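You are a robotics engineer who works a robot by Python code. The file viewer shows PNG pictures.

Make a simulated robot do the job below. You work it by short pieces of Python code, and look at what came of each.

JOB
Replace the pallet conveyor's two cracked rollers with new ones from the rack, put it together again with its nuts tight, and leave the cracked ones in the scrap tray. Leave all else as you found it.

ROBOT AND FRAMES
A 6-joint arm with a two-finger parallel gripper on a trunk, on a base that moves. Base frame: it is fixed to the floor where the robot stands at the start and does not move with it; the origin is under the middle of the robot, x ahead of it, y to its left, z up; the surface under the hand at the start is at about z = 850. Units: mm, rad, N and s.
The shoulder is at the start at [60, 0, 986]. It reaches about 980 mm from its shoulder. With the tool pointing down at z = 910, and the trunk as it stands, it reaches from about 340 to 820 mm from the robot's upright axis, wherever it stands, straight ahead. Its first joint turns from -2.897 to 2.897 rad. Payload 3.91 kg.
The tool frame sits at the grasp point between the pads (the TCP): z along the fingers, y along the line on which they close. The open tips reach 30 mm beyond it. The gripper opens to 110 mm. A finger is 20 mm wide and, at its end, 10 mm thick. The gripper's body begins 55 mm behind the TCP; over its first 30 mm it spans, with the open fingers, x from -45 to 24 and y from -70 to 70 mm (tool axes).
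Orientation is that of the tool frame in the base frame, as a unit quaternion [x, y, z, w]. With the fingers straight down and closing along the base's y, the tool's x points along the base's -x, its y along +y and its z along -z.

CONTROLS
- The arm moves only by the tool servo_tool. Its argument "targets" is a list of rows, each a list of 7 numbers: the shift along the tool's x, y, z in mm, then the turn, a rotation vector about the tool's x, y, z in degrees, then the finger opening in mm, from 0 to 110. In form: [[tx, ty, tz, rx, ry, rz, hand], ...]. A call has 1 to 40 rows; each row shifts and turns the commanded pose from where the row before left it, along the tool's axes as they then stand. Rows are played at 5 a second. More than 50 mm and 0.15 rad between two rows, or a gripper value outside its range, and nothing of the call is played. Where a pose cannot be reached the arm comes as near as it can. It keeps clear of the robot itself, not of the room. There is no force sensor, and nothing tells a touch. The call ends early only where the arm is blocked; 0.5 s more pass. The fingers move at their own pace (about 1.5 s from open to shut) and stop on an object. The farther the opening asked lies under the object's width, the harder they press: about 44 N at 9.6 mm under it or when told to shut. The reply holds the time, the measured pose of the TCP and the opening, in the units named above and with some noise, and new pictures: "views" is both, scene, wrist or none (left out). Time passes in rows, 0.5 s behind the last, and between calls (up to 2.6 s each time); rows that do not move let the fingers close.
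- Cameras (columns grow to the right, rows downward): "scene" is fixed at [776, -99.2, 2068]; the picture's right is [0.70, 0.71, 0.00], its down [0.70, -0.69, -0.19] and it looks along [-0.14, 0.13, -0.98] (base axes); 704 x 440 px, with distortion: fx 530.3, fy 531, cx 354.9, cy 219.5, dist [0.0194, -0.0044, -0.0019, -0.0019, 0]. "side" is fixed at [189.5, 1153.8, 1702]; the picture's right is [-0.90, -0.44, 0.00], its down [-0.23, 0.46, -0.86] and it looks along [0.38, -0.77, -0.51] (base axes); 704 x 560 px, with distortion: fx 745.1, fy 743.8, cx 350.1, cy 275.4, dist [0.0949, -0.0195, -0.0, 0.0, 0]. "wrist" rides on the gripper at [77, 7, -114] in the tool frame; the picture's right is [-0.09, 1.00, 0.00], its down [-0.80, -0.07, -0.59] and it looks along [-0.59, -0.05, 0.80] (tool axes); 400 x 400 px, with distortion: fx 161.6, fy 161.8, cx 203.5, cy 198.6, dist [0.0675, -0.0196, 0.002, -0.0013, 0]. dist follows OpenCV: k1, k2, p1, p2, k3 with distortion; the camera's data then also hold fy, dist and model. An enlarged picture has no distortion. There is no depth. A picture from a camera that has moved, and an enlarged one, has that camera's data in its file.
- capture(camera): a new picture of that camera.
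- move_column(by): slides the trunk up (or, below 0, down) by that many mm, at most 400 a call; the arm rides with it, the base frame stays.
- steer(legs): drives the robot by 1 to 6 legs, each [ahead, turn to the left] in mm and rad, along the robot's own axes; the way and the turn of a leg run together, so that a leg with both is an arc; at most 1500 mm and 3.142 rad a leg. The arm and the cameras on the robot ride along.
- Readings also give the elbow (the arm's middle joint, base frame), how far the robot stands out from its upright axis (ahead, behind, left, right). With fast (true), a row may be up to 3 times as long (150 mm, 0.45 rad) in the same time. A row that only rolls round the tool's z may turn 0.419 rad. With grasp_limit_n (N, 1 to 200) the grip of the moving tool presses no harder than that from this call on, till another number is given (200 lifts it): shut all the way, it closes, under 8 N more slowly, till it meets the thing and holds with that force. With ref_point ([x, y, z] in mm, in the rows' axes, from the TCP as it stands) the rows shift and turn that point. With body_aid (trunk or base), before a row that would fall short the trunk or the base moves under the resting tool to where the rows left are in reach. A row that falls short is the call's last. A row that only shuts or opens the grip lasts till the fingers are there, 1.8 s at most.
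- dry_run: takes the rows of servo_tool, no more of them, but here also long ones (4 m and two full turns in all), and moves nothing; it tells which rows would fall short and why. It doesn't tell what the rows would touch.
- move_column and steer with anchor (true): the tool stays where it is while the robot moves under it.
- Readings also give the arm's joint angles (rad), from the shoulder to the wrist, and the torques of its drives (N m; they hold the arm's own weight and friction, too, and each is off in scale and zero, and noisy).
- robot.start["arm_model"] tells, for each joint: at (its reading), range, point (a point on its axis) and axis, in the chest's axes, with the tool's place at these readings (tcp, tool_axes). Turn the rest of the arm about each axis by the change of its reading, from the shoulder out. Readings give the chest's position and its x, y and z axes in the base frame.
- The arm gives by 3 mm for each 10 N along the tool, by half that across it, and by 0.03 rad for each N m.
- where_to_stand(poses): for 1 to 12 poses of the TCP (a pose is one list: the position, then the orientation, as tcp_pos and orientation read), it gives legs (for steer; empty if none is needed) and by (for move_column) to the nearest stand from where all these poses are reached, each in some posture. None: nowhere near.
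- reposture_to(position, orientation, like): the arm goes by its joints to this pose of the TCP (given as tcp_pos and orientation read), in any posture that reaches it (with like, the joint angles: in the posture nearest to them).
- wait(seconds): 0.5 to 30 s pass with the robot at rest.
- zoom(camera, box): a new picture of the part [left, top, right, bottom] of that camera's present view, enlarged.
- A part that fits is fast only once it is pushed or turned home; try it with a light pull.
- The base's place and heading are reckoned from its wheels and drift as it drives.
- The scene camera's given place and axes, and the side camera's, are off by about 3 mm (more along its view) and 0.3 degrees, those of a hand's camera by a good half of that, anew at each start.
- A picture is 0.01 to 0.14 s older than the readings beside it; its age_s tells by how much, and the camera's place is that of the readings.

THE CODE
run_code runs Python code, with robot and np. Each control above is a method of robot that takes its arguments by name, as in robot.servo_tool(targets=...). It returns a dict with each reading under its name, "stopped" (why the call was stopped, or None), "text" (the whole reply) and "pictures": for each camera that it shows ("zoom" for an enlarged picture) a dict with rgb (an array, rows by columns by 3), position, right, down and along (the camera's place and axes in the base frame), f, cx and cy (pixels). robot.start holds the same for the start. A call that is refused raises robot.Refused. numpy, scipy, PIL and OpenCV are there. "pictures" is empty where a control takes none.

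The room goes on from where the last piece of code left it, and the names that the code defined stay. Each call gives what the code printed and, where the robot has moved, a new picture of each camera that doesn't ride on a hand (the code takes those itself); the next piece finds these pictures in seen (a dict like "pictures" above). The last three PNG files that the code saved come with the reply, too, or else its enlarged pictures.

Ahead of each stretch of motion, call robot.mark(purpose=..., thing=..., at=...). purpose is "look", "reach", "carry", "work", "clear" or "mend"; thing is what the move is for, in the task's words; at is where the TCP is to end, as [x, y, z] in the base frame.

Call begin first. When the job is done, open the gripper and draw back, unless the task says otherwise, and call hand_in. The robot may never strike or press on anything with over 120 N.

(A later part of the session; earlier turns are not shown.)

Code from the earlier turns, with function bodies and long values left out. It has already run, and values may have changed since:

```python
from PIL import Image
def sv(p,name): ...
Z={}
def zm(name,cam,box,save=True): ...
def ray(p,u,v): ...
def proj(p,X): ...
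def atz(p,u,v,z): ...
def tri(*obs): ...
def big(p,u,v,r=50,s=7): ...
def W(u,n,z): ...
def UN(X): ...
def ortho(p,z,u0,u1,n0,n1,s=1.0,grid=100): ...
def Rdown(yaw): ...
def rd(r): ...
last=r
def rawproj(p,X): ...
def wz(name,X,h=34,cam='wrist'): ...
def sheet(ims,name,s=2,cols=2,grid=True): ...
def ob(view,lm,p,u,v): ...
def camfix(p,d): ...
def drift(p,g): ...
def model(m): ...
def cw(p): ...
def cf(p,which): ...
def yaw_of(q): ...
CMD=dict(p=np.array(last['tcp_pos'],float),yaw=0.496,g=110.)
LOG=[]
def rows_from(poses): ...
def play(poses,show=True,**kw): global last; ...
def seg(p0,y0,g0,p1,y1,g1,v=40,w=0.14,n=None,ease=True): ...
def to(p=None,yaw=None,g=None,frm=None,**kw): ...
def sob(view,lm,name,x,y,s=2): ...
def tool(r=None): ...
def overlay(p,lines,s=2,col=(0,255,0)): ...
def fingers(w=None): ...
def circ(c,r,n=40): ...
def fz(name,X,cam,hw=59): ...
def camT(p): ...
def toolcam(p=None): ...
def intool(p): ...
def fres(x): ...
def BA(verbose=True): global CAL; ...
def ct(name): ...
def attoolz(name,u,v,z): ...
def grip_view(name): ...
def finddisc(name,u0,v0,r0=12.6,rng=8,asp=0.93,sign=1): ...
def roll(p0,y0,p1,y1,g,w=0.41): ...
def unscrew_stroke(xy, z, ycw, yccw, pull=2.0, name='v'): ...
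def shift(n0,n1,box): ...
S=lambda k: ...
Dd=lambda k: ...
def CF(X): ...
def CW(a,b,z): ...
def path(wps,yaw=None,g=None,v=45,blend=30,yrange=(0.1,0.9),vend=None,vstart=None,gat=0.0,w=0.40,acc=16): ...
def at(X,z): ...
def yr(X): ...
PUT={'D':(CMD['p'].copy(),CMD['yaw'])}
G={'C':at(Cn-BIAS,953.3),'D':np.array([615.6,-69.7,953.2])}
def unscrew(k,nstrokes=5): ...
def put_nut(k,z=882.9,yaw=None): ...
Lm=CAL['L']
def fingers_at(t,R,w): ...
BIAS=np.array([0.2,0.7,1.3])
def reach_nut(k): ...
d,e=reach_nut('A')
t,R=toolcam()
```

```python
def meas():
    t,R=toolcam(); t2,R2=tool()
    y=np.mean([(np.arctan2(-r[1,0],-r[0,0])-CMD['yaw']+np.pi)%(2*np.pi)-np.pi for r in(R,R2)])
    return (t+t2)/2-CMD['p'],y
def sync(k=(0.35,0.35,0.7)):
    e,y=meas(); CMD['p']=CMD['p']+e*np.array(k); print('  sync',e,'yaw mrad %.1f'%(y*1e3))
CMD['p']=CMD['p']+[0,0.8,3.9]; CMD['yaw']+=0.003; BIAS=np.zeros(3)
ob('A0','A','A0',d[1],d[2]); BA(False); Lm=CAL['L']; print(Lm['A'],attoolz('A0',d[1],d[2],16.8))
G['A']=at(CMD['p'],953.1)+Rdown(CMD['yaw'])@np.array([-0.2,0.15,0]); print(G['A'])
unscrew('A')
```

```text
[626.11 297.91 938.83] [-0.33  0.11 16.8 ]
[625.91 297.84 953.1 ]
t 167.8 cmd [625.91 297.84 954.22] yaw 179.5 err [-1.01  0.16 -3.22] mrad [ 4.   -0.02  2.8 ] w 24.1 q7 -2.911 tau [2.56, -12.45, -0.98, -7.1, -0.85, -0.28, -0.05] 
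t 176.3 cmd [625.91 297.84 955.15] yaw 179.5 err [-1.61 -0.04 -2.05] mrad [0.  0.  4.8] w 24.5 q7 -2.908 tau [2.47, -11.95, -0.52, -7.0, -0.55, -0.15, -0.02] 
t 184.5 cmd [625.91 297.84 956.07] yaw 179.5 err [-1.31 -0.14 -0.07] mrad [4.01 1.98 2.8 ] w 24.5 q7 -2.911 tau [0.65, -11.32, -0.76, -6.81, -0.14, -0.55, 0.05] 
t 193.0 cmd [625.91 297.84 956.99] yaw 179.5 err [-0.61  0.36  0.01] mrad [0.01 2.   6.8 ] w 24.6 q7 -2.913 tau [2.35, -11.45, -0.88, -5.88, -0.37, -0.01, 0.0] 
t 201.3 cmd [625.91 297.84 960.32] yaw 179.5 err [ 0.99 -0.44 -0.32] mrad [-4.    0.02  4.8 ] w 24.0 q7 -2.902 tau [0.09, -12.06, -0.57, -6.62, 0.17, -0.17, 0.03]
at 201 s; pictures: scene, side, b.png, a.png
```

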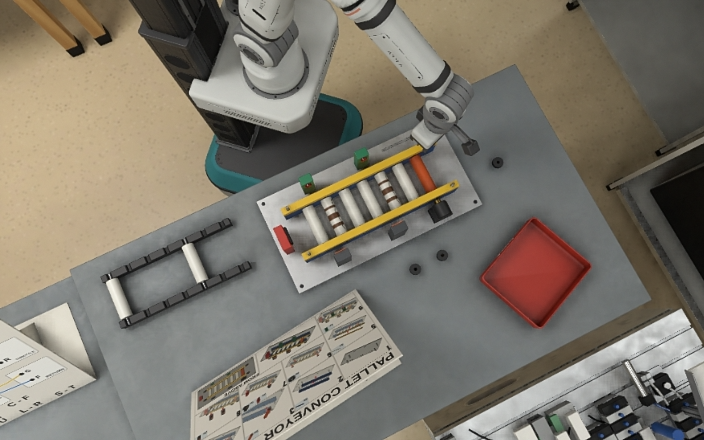

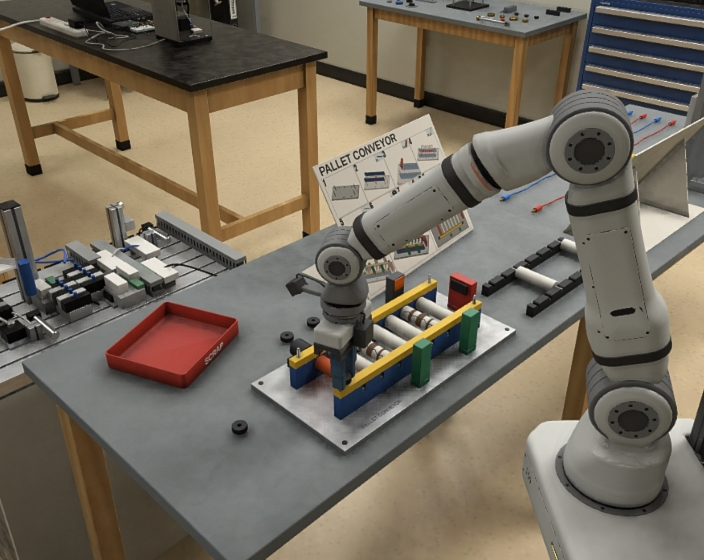

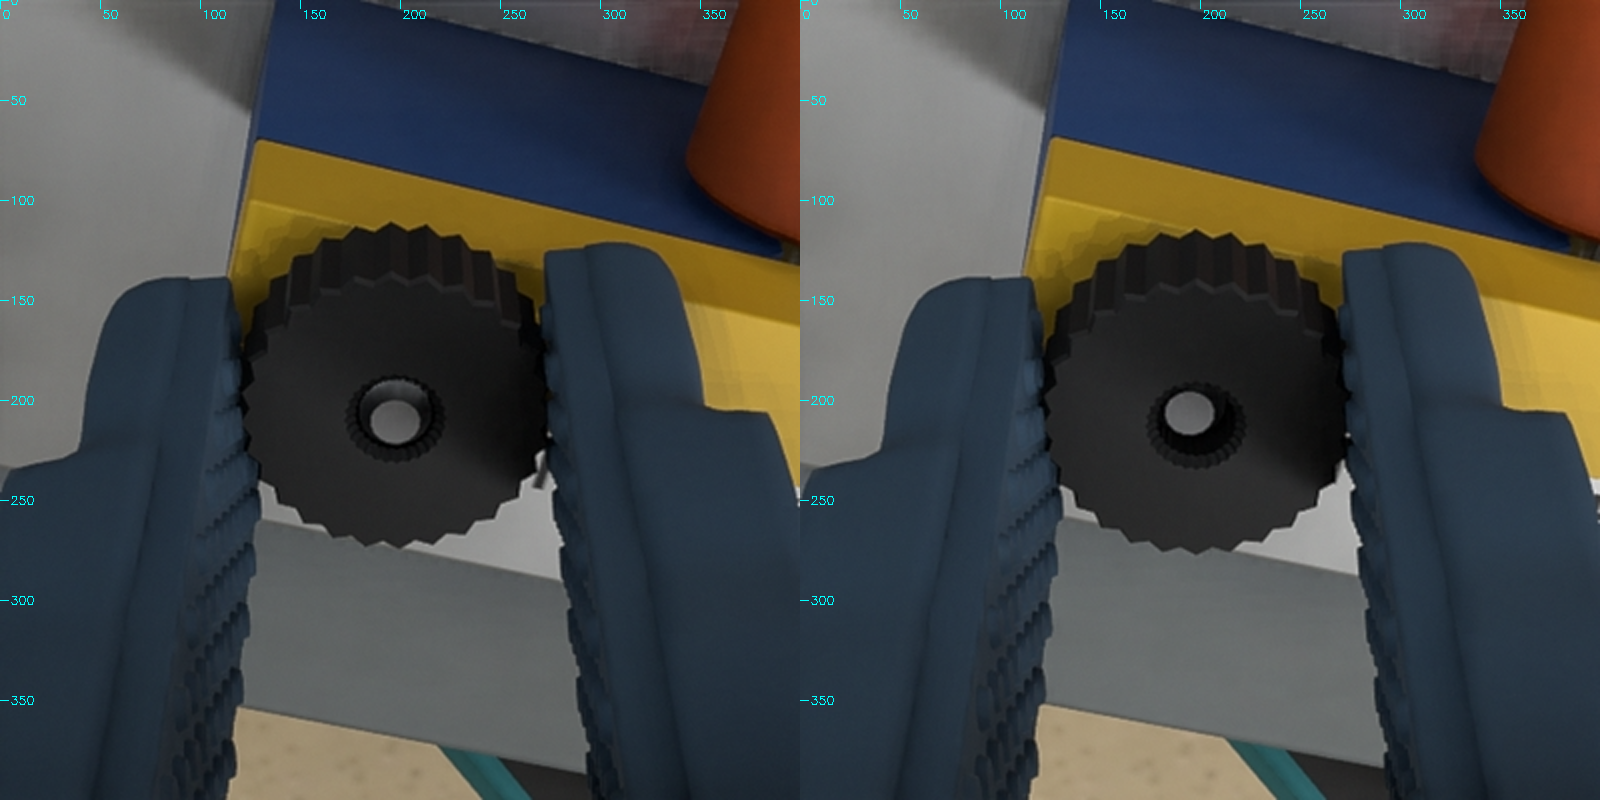

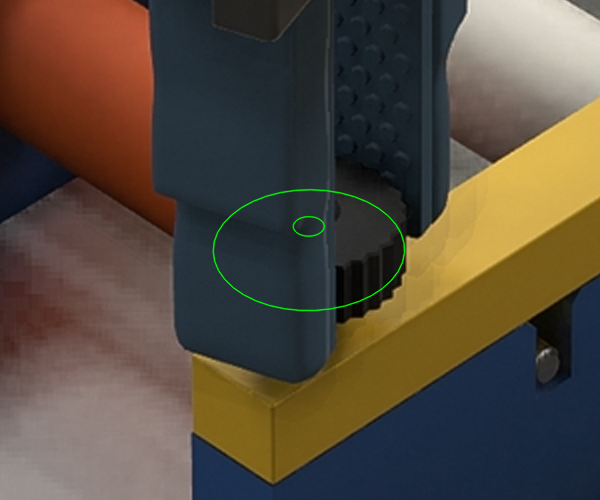

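```python
for k in 'CBA':
    for i in range(5):
        n='%s_%d'%(k,i); t,R=toolcam(Z[n]); print(n,finddisc(n,198,214,r0=24.5,rng=10,sign=-1,asp=0.97),finddisc(n,197,218,12.1,14,sign=0),t)
sheet([Z['A_%d'%i] for i in range(5)]+[Z['A0']],'b.png',s=1,cols=3)
```

```text
C_0 [  2.32 197.75 214.75  24.5 ] [  5.25 197.25 204.    11.6 ] [512.62 -33.62 953.77]
C_1 [  2.45 198.   215.75  24.  ] [  4.79 197.5  206.25  11.6 ] [513.04 -31.98 955.7 ]
C_2 [  1.86 198.25 217.25  24.  ] [  4.7  198.25 221.    12.1 ] [512.39 -32.37 955.76]
C_3 [  1.74 198.   204.    24.  ] [  4.97 197.75 213.75  12.1 ] [511.47 -32.79 957.27]
C_4 [  1.44 198.   205.75  24.5 ] [  3.67 196.5  205.    11.6 ] [510.37 -33.25 960.55]
B_0 [  3.39 197.5  209.    24.  ] [  5.65 197.5  219.25  12.1 ] [729.67 262.05 955.51]
B_1 [  3.18 198.   211.    24.  ] [  6.21 198.   219.    12.1 ] [731.59 261.58 956.03]
B_2 [  2.92 198.   211.25  24.  ] [  6.37 198.   215.75  12.1 ] [731.21 262.99 958.28]
B_3 [  2.82 197.5  209.5   24.  ] [  6.78 197.5  211.25  12.1 ] [731.01 261.78 958.08]
B_4 [  2.59 197.75 208.5   24.  ] [  2.86 199.   219.75  11.6 ] [730.89 262.49 963.43]
A_0 [  3.22 197.25 216.5   24.  ] [  6.16 197.25 226.5   12.1 ] [624.96 298.47 952.41]
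A_1 [  3.57 197.25 215.5   24.  ] [  6.72 197.5  223.5   12.1 ] [626.22 297.58 953.05]
A_2 [  3.36 197.25 210.75  24.  ] [  6.92 197.25 215.75  12.1 ] [624.49 298.53 954.1 ]
A_3 [  3.14 197.25 208.75  24.  ] [  7.32 197.25 210.75  12.1 ] [626.37 297.48 957.42]
A_4 [  3.07 197.75 212.25  24.  ] [  8.26 194.25 206.25  12.1 ] [625.97 298.18 960.36]
at 201 s; pictures: b.png
```

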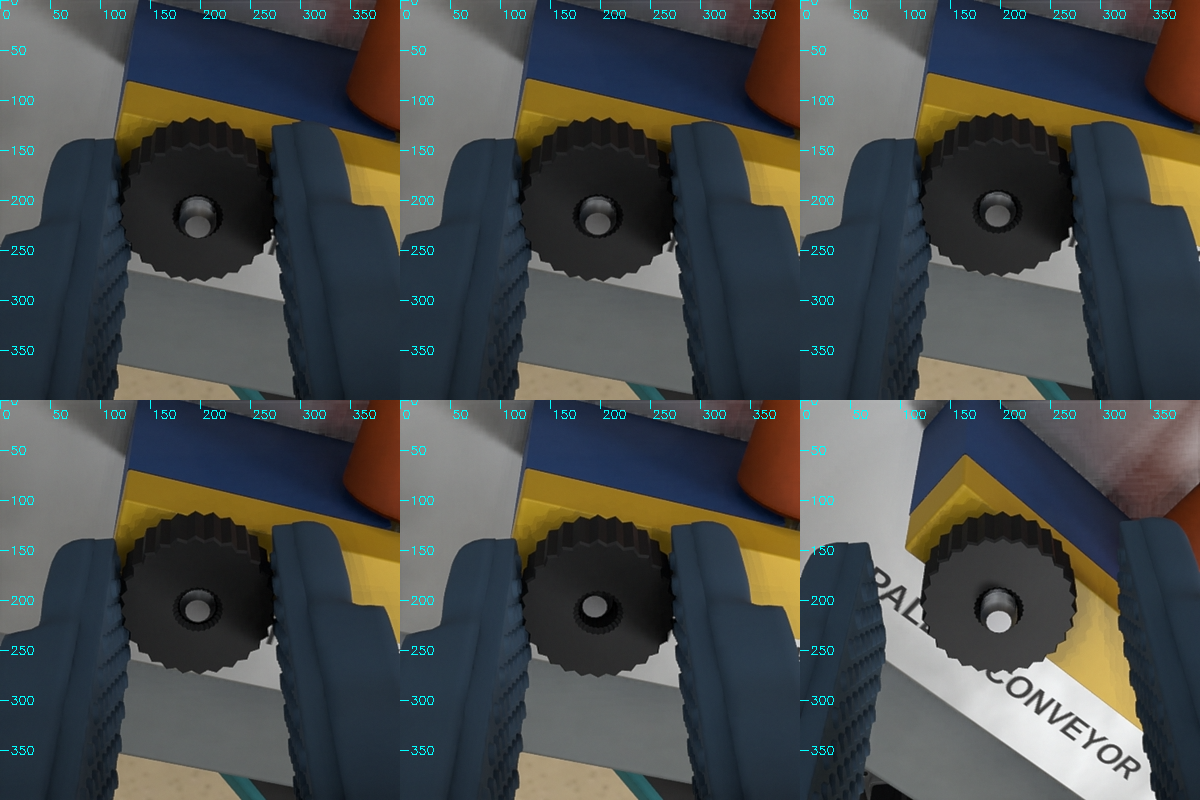

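```python
CH=CAL['t']; YN=CH-np.pi/2
put_nut('A',883.2,yaw=CH)
print(meas())
RA=-14.
robot.mark(purpose='reach',thing='far rail',at=CW(RA,55,939).tolist())
play(path([at(CMD['p'],1005),CW(RA,55,1005),CW(RA,55,962)],g=30,gat=110,vend=(10,10),blend=[45,25])); sync()
grip_view('f0'); zm('f0w','wrist',[130,20,280,220],False)
sheet([Z['pA'],Z['rA'],Z['f0'],Z['f0w']],'b.png',s=2,cols=2)
print(proj(cw('f0'),np.array([CW(RA,47.5,919.5),CW(RA,62.5,919.5)])))
```

```text
t 205.9 cmd [681.09 427.07 883.2 ] yaw 71.0 err [-0.09 -0.17 -1.2 ] mrad [ 2.79 -0.47  1.45] w 24.0 q7 -0.794 tau [0.55, -16.77, -0.64, -6.13, 0.05, -0.16, -0.02] 
t 206.7 cmd [681.09 427.07 883.2 ] yaw 71.0 err [ 0.01 -0.07 -1.4 ] mrad [ 2.79 -0.47  1.45] w 40.3 q7 -0.794 tau [0.62, -16.36, -0.55, -6.21, 0.15, -0.07, -0.01] 
(array([-0.04, -0.47, -0.85]), np.float64(0.0006273428084568877))
t 209.9 cmd [668.39  83.49 962.  ] yaw 71.0 err [-0.69 -0.29 -0.9 ] mrad [ 2.79 -0.47  1.45] w 30.3 q7 -1.492 tau [0.18, -13.42, -0.68, -6.7, -0.09, -0.15, 0.09] 
  sync [ 0.04  0.17 -0.83] yaw mrad 1.5
[[241.26 141.24]
 [158.93 147.73]]
at 210 s; pictures: scene, side, b.png
```

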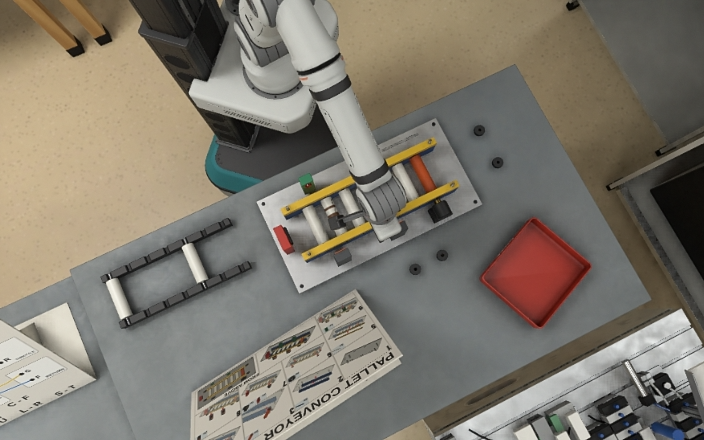

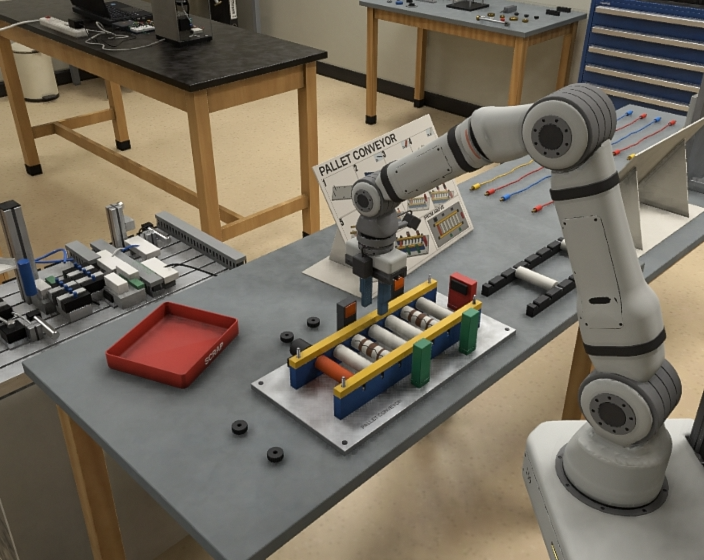

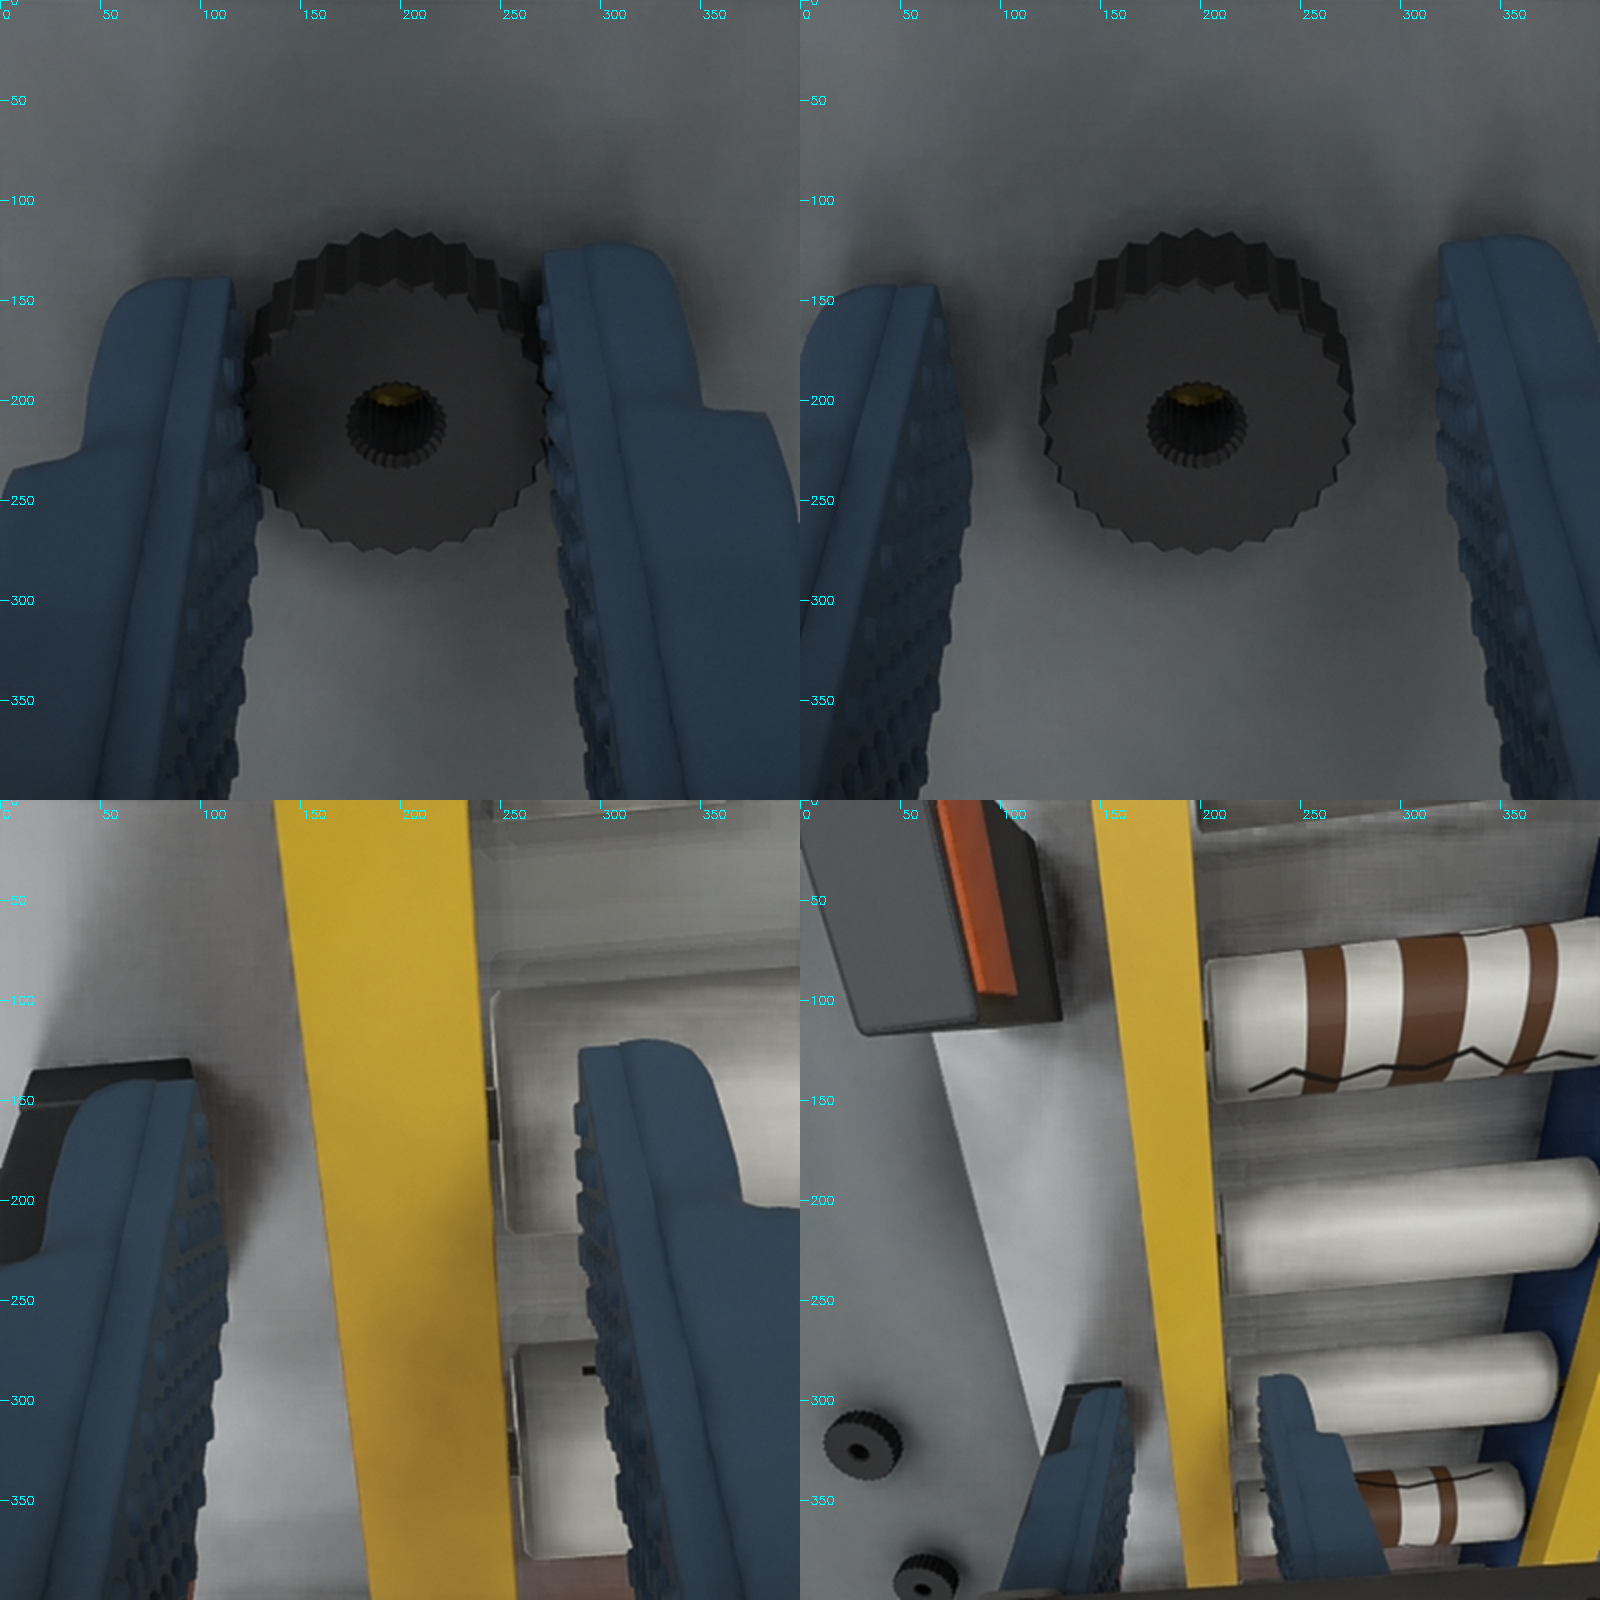

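```python
def atb(p,u,v,b):
    o,d=ray(p,u,v); t=(b-(o-CAL['c'])@CAL['n'])/(d@CAL['n']); return CF(o+d*t)
for n,u,v in [('d1',511,361),('d1',615,294),('d3',265.5,518),('d3',339,469),('d3',408.5,424),('d3',604,296),('d2',321,415),('d2',233,473)]:
    print(n,atb(Dd(n),u,v,-62.5))
print('rail bottom',atb(Dd('d1'),382,416,-63),'top',atb(Dd('d1'),382,376,-63))
def cyl(a,z,r=13,hl=46):
    t=np.linspace(0,2*np.pi,40)
    return [np.array([CW(a+r*np.cos(x),b,z+r*np.sin(x)) for x in t]) for b in(-hl,hl)]
Ls=sum([cyl(a,894.5) for a in (-132,-88,-44,0,44,88,132)],[])
Image.fromarray(overlay(Dd('d3'),Ls)).save('a.png'); Image.fromarray(overlay(cw('f0w'),Ls,3)).save('b.png')
```

```text
d1 [136.04 -62.5  896.21]
d1 [ 90.85 -62.5  895.89]
d3 [135.34 -62.5  896.35]
d3 [ 90.52 -62.5  896.93]
d3 [ 46.29 -62.5  896.77]
d3 [-88.67 -62.5  897.1 ]
d2 [-88.9  -62.5  896.48]
d2 [-43.66 -62.5  896.22]
rail bottom [189.82 -63.   907.59] top [189.67 -63.   922.25]
at 210 s; pictures: a.png, b.png
```

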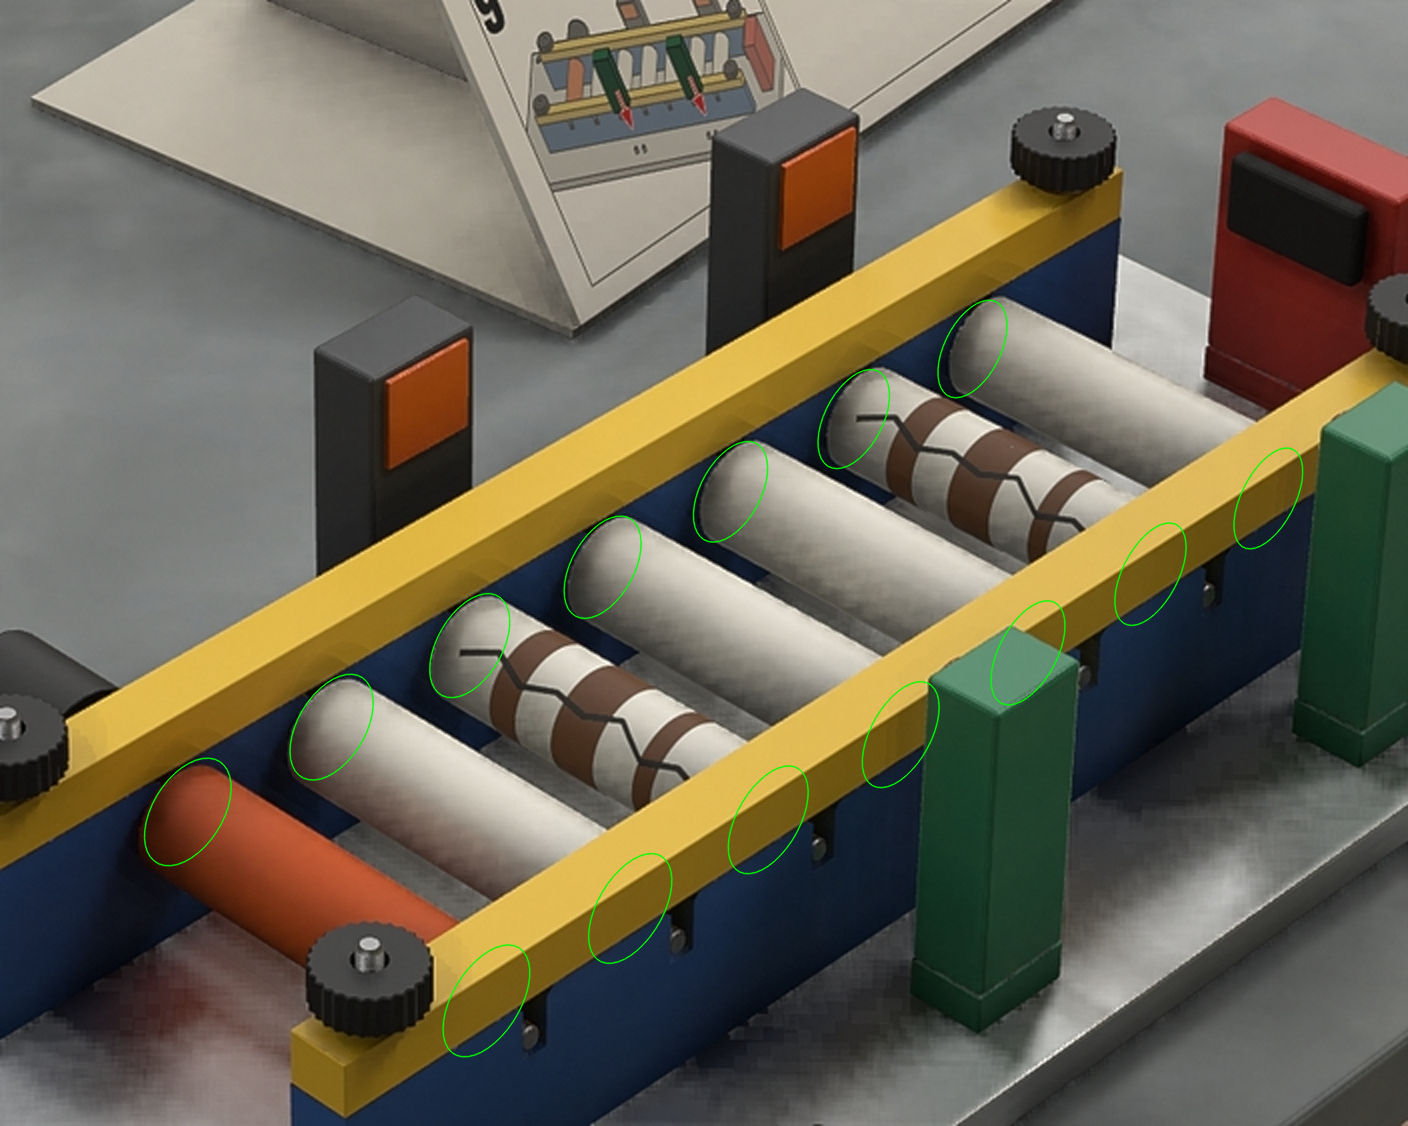

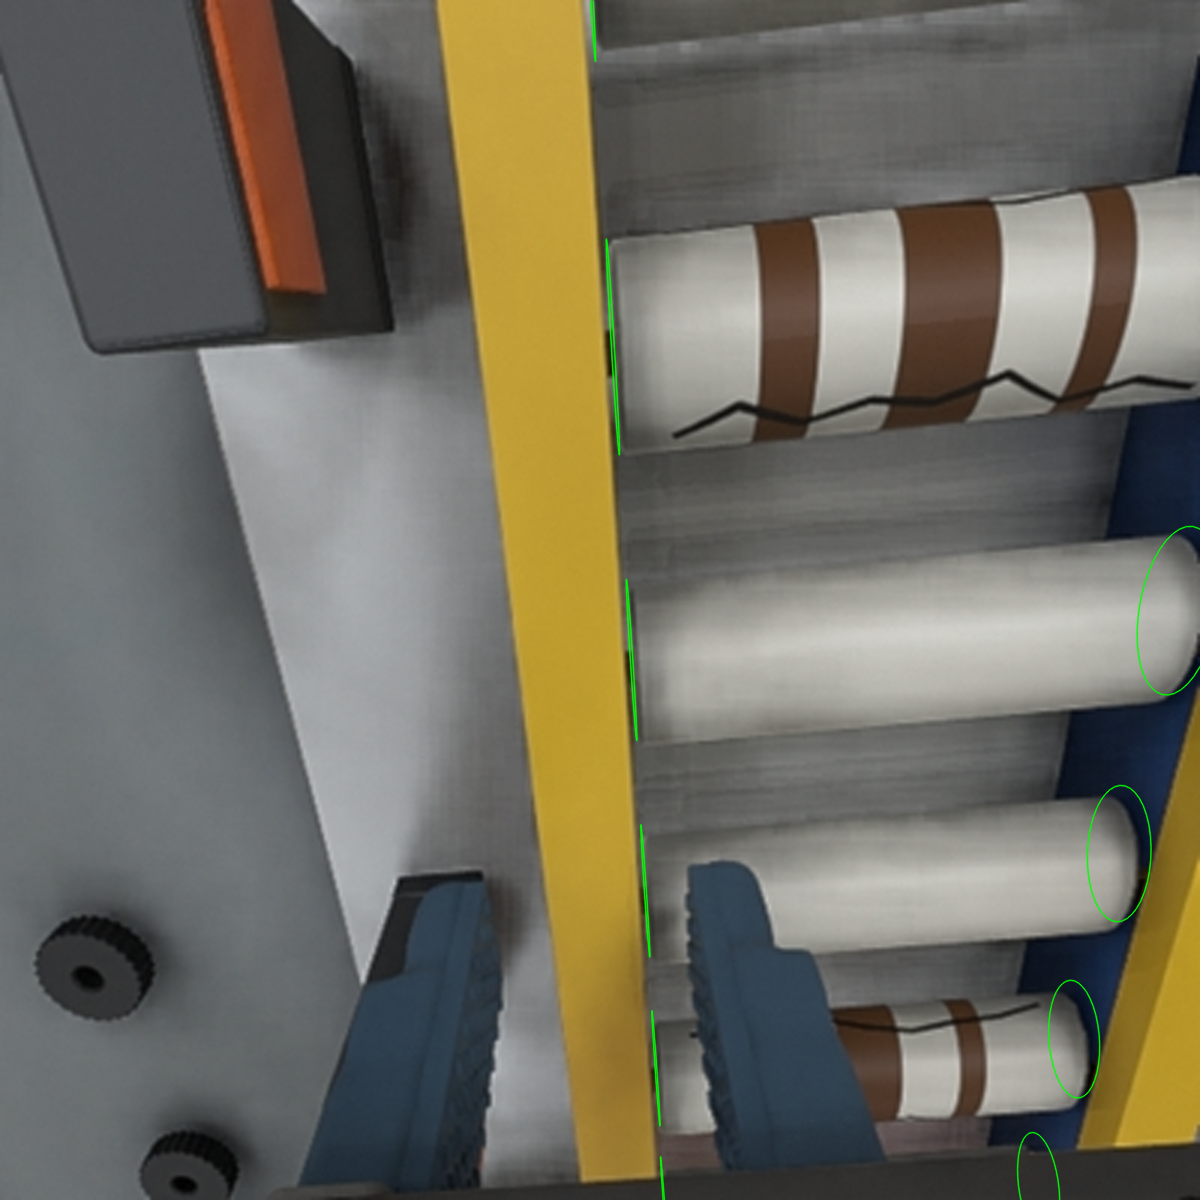

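```python
play(to(CW(RA,55.3,940.3),v=10)+[(CW(RA,55.3,940.3),CMD['yaw'],0.)])
print(meas()); grip_view('f1'); RG={'far':CMD['p'].copy()}
def ends(tag,z,bs=55,hw=59):
    out=[]
    for nm,a in(('L',175),('R',-175)):
        for cam in('scene','side'):
            fz(tag+nm+cam,CW(a,bs,z),cam,hw); out.append(Z[tag+nm+cam])
    return out
def crop(p,cam,X,r=70,s=5,lines=()):
    q=cf(p,cam); a=overlay(q,lines,s); u,v=(proj(q,X)+0.5)*s-0.5
    a=np.pad(a,((r*s,r*s),(r*s,r*s),(0,0))); return a[int(v):int(v)+2*r*s,int(u):int(u)+2*r*s]
def endview(tag,ztop,b,name,ring=True):
    ends(tag,ztop,b); T=[]
    for nm,a in(('L',175),('R',-175)):
        X=CW(a,b,ztop); T.append(np.hstack([crop(tag+nm+cam,cam,X,lines=[circ(X,4.0)] if ring else []) for cam in('scene','side')]))
    Image.fromarray(np.vstack(T)).save(name)
endview('fa',919.6,55,'a.png')
robot.mark(purpose='carry',thing='far rail',at=CW(-480,105,881.5).tolist())
play(to(at(CMD['p'],978),v=8)); print(meas())
endview('fb',919.6+978-940.3,55,'b.png'); grip_view('f2'); sheet([Z['f1'],Z['f2']],'c.png',s=1)
```

```text
t 211.6 cmd [668.67  83.39 940.3 ] yaw 71.0 err [-0.27 -0.29  1.1 ] mrad [ 2.32 -3.26  1.45] w 15.0 q7 -1.492 tau [0.6, -13.65, -0.33, -6.73, 0.02, -0.07, 0.05] 
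(array([-0.06, -0.21,  0.78]), np.float64(0.001192407792947936))
t 213.4 cmd [668.67  83.39 978.  ] yaw 71.0 err [ 0.03 -0.79  0.1 ] mrad [ 2.32 -3.26  1.45] w 15.0 q7 -1.491 tau [0.16, -13.39, -0.6, -7.08, 0.05, -0.16, 0.01] 
(array([ 0.02, -0.28,  0.7 ]), np.float64(0.0011023313375835286))
at 213 s; pictures: scene, side, a.png, b.png, c.png
```

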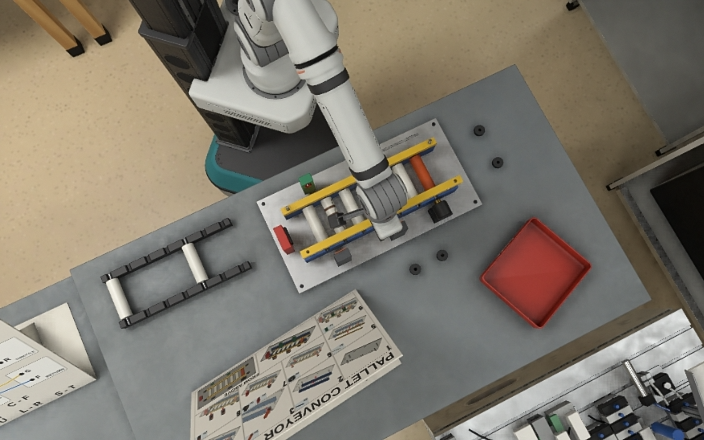

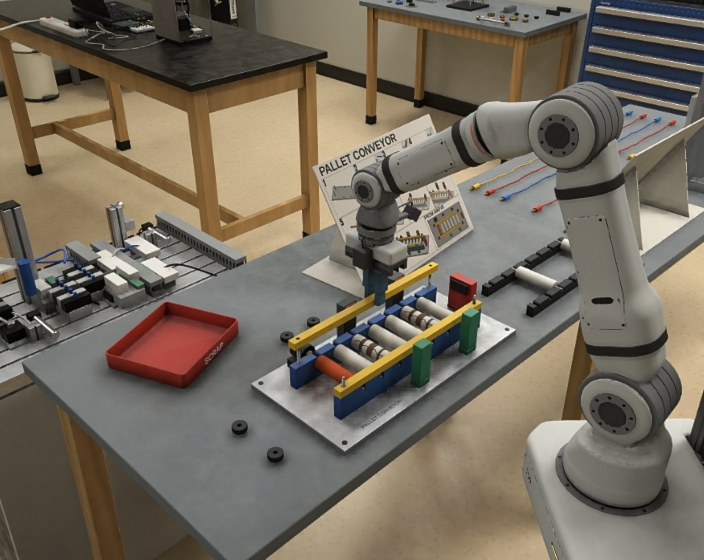

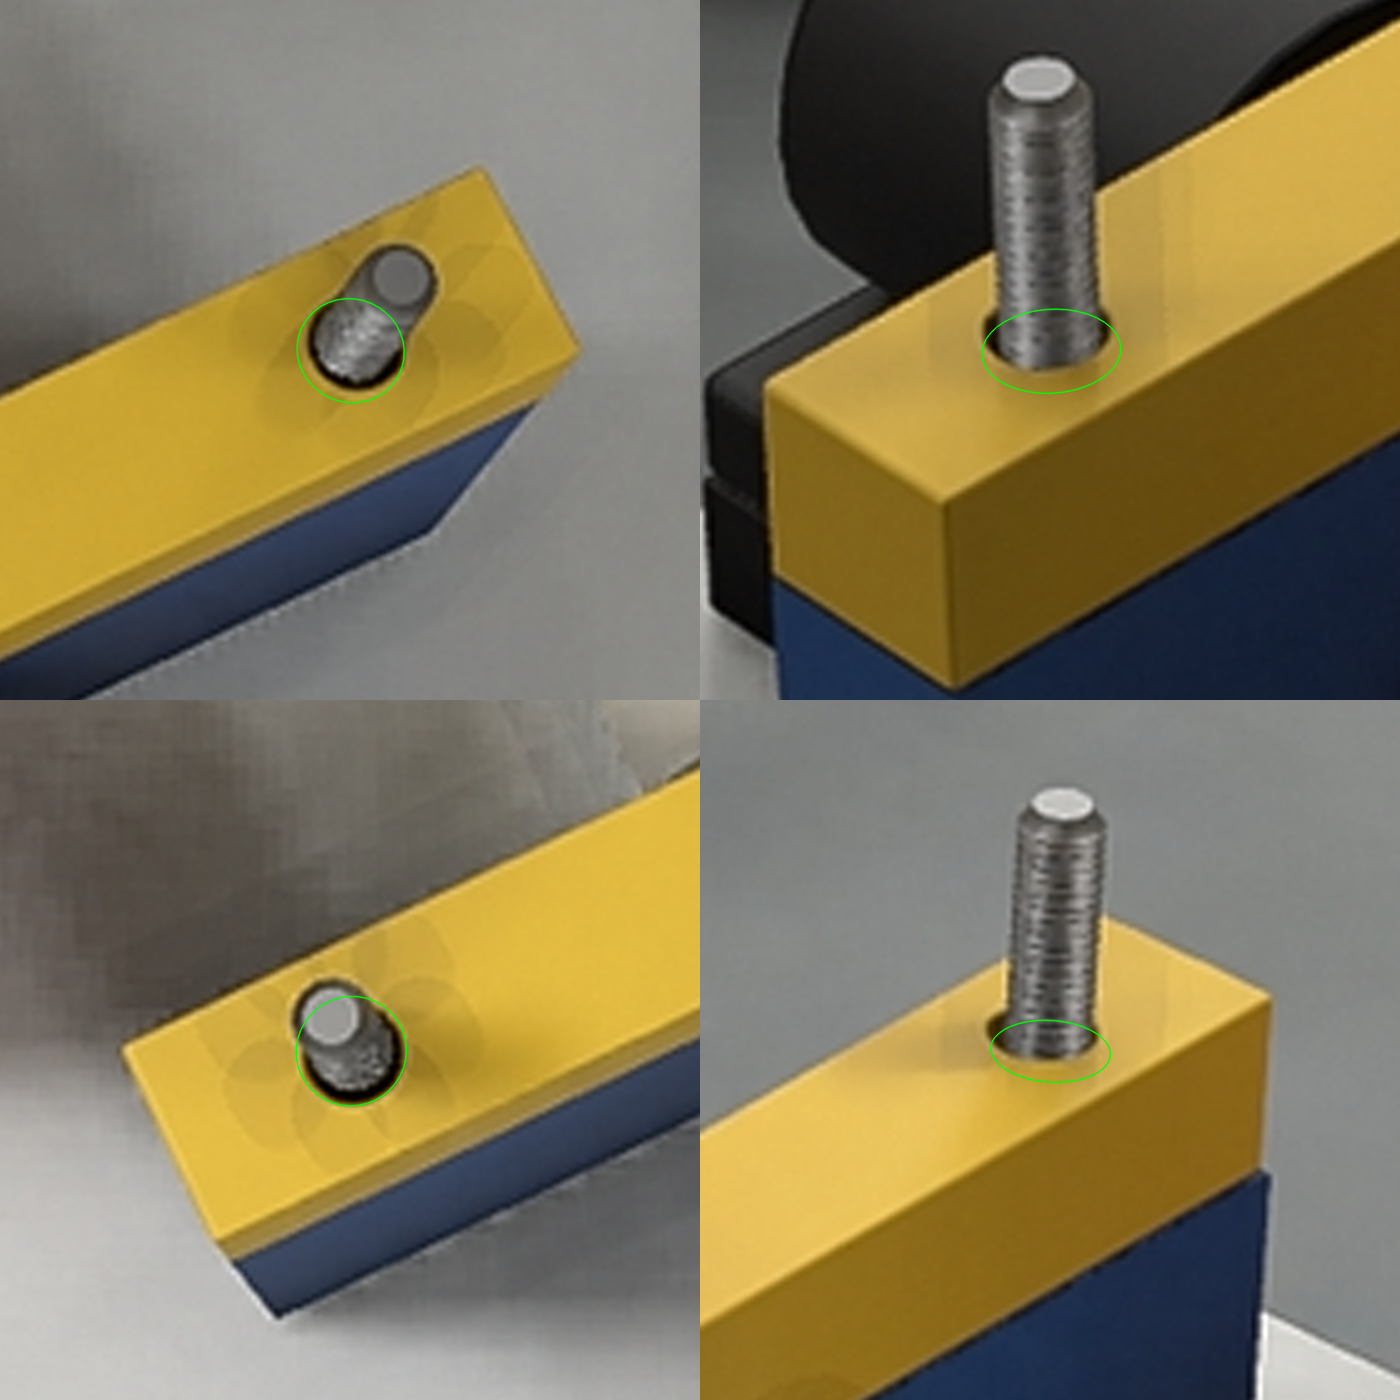

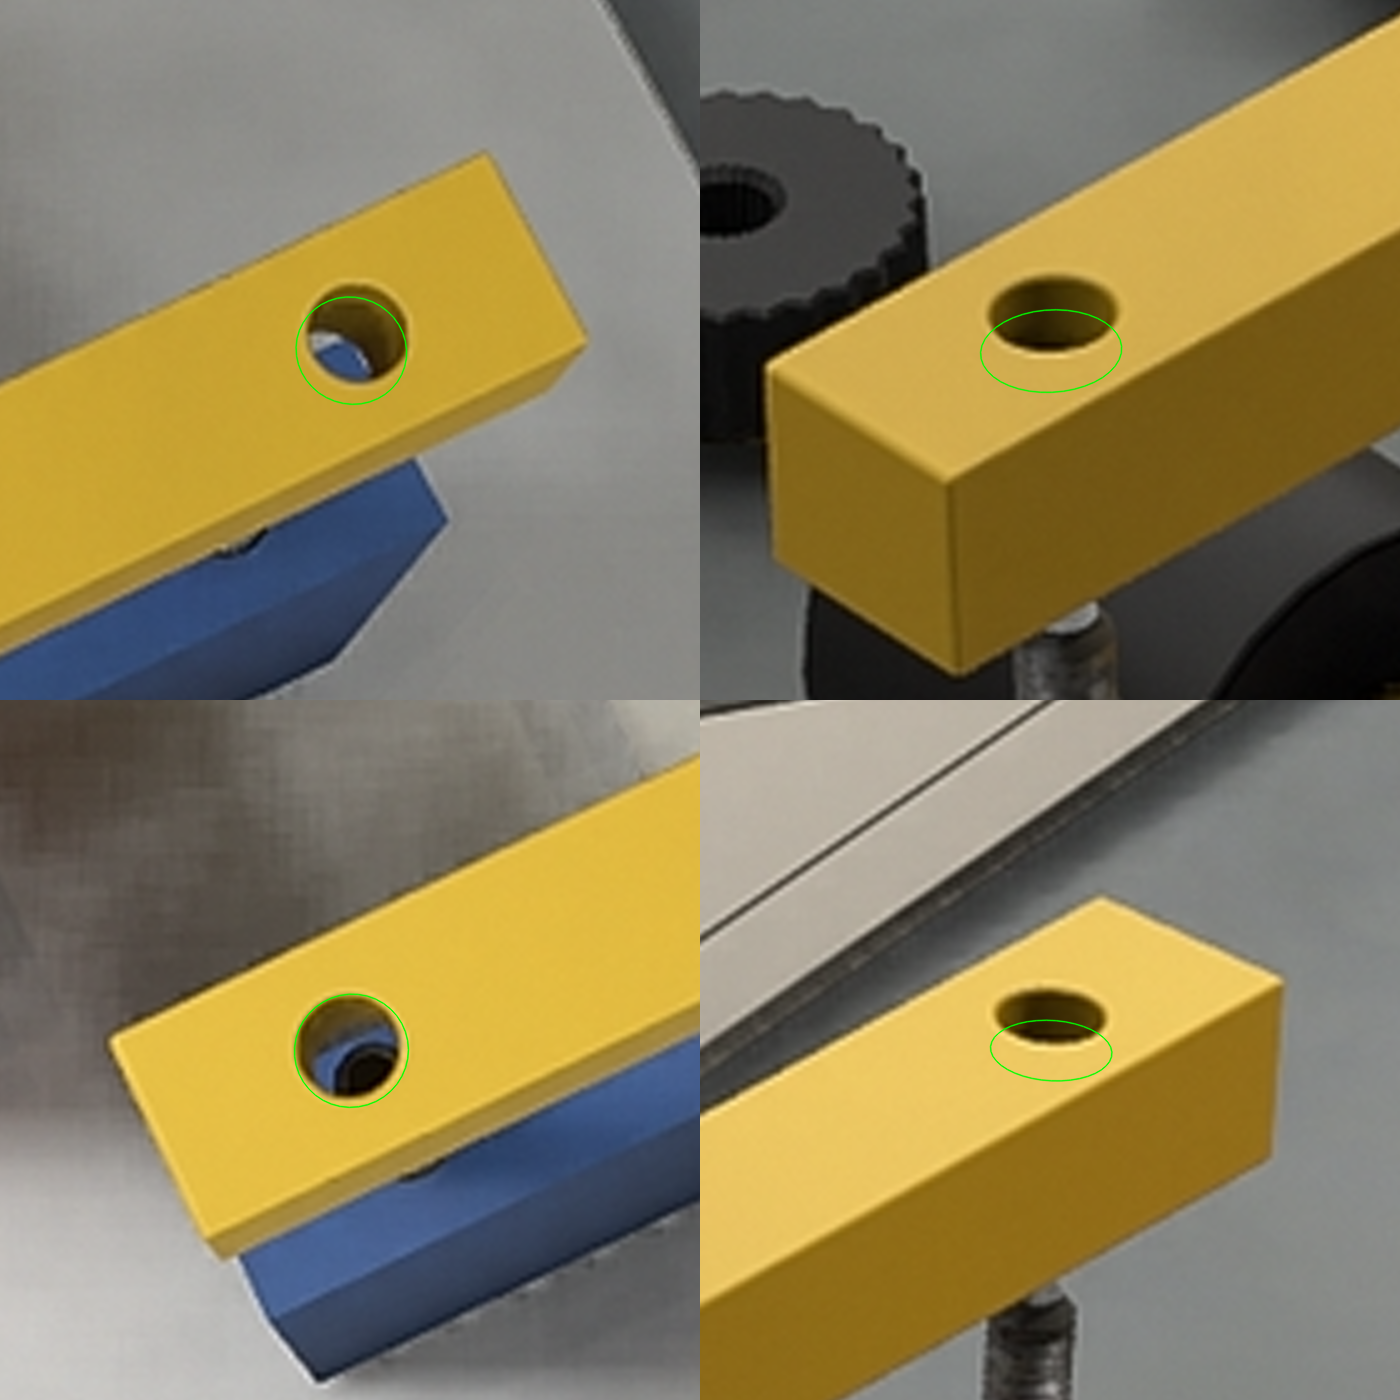

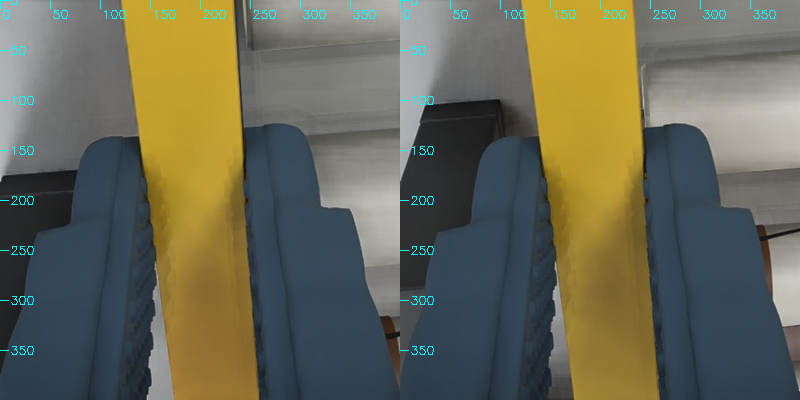

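```python
sync()
LAY={'far':(-470,105),'near':(-470,55)}
X=CW(*LAY['far'],882.2)
po=path([at(CMD['p'],1015),at(X,1015),X],vend=(12,6),blend=[18,50],v=42,acc=12)
print(robot.dry_run(targets=rows_from(po))['text'])
play(po); print(meas())
def layview(b,name):
    T=[]
    for nm,a in(('L',-456+175),('R',-456-175)):
        X=CW(a,b,863); row=[]
        for cam in('scene','side'):
            fz('lay'+nm+cam,X,cam); row.append(crop('lay'+nm+cam,cam,X,r=90,s=3,lines=[circ(X,3.7)]))
        T.append(np.hstack(row))
    Image.fromarray(np.vstack(T)).save(name)
layview(105,'a.png'); grip_view('f3')
```

```text
sync [ 0.02 -0.28  0.7 ] yaw mrad 1.1
every row is in reach
t 217.4 cmd [ 566.83 -363.86  882.2 ] yaw 71.0 err [ 0.87 -1.04  0.9 ] mrad [ 2.32 -3.26  1.45] w 15.0 q7 -2.246 tau [1.08, -21.56, -0.83, -6.81, 0.07, -0.09, 0.0] 
(array([ 1.41, -0.96,  0.85]), np.float64(0.001109530470073672))
at 217 s; pictures: scene, side, a.png
```

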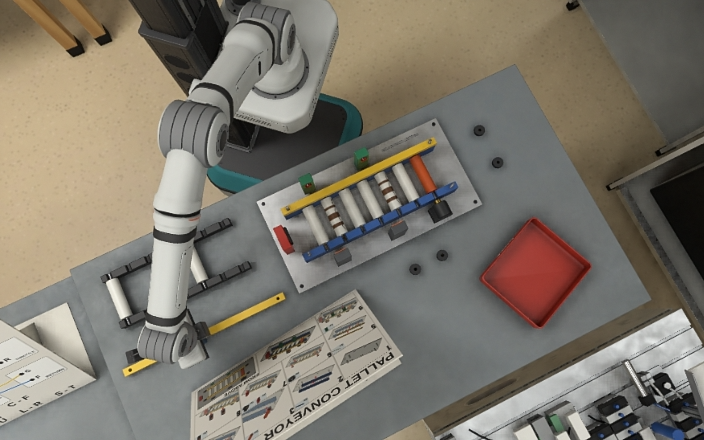

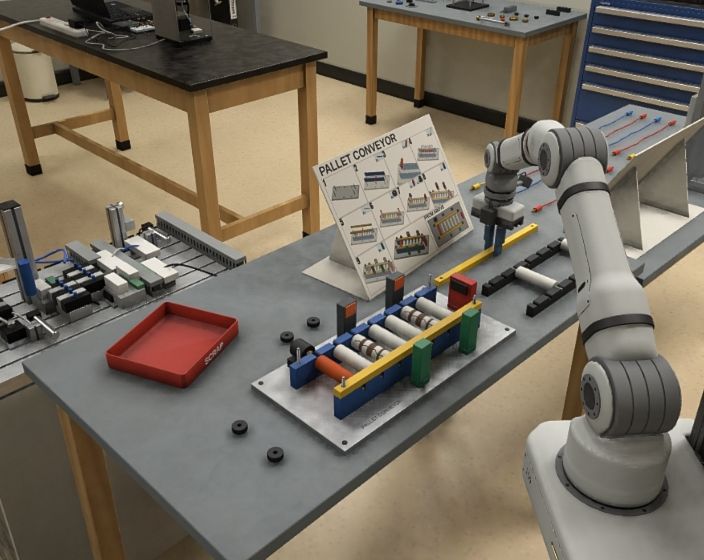

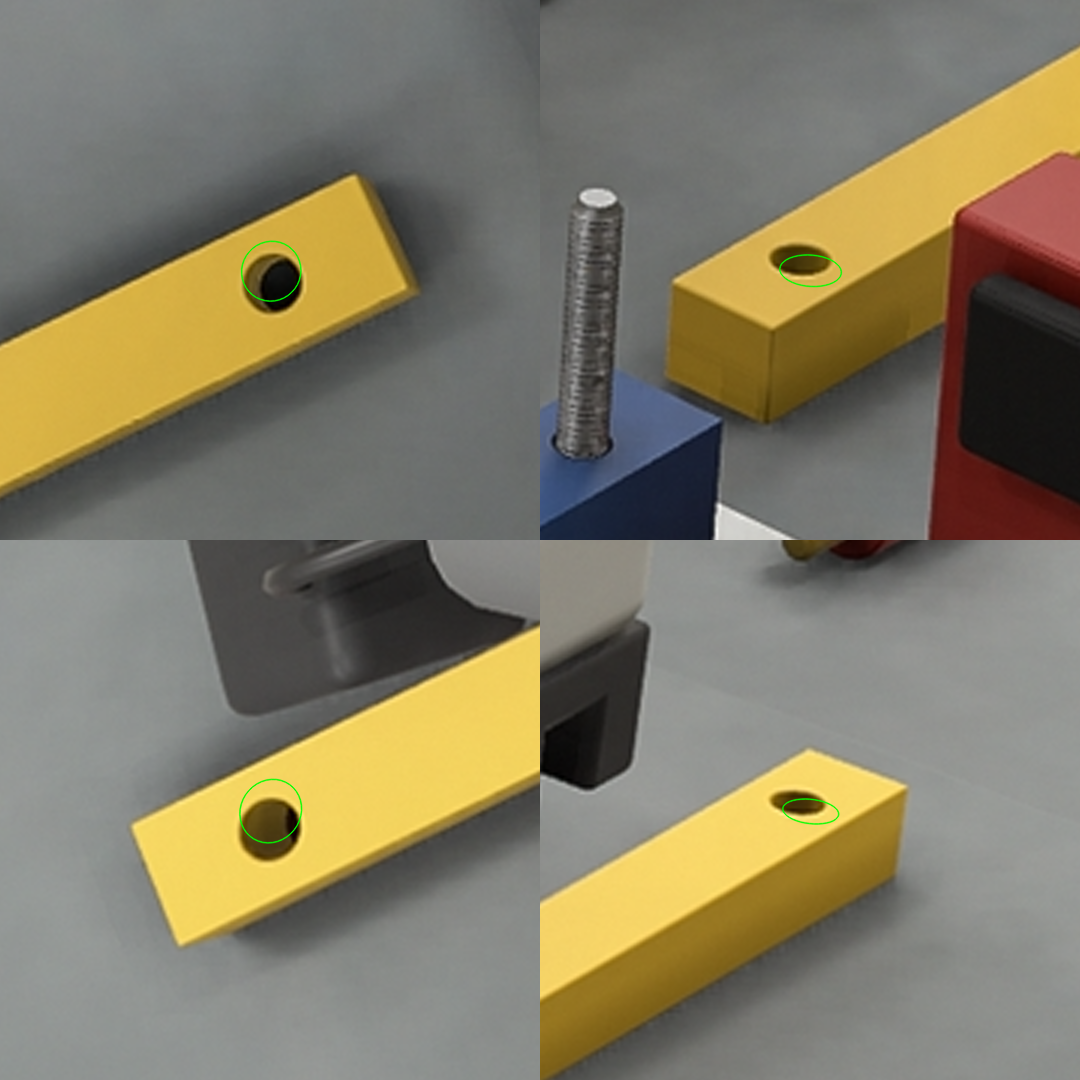

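```python
PUT['far']=(CMD['p']+meas()[0],CMD['yaw'])
robot.mark(purpose='clear',thing='far rail',at=CMD['p'].tolist())
play([(CMD['p'].copy(),CMD['yaw'],30.)]); grip_view('f4'); print(meas())
robot.mark(purpose='reach',thing='near rail',at=CW(RA,-55,940.5).tolist())
play(path([at(CMD['p'],1005),CW(RA,-55,1005),CW(RA,-55,958)],vend=(10,10),blend=[50,25])); sync()
grip_view('n0'); sheet([Z['f3'],Z['f4'],Z['n0']],'b.png',s=1,cols=3)
def edges(name,rows=(20,60,100,140)):
    im=np.asarray(Z[name]['rgb']).astype(float); y=(im[...,0]+im[...,1])/2-im[...,2]; out=[]
    for v in rows:
        r=y[v-2:v+3].mean(0); th=r[195:205].mean()*0.5; i=200
        while i>0 and r[i]>th: i-=1
        j=200
        while j<399 and r[j]>th: j+=1
        out.append((v,i+(th-r[i])/(r[i+1]-r[i]),j-(th-r[j])/(r[j-1]-r[j])))
    return out
def railoff(name,ztool):
    E=[(attoolz(name,l,v,ztool),attoolz(name,r,v,ztool)) for v,l,r in edges(name)]
    for a,b in E: print('   x %.1f centre y %.2f width %.2f'%(a[0],(a[1]+b[1])/2,b[1]-a[1]))
railoff('n0',958-921); railoff('f2',20); railoff('f4',20)
```

```text
t 218.2 cmd [ 566.83 -363.86  882.2 ] yaw 71.0 err [ 0.57 -0.94  0.6 ] mrad [ 2.32 -3.26  1.45] w 30.0 q7 -2.246 tau [0.24, -22.58, -0.56, -7.52, 0.06, -0.07, -0.03] 
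(array([ 1.13, -0.87,  0.56]), np.float64(0.0011839312770649535))
t 222.0 cmd [564.41 119.39 958.  ] yaw 71.0 err [ 1.09 -1.89 -1.1 ] mrad [ 2.32 -3.26 -0.18] w 30.0 q7 -1.468 tau [0.09, -7.51, -0.81, -6.48, 0.14, -0.21, 0.04] 
  sync [ 0.36 -1.93 -0.44] yaw mrad 0.2
   x 26.2 centre y 0.66 width 16.02
   x 19.5 centre y 0.74 width 15.86
   x 12.3 centre y 0.72 width 15.87
   x 4.8 centre y 0.67 width 15.96
   x 32.2 centre y 0.02 width 15.94
   x 26.2 centre y 0.01 width 15.93
   x 19.9 centre y 0.01 width 15.96
   x 13.2 centre y 0.01 width 16.01
   x 32.2 centre y 0.28 width 16.03
   x 26.2 centre y 0.27 width 16.01
   x 19.9 centre y 0.26 width 16.03
   x 13.2 centre y 0.24 width 16.03
at 222 s; pictures: scene, side, b.png
```

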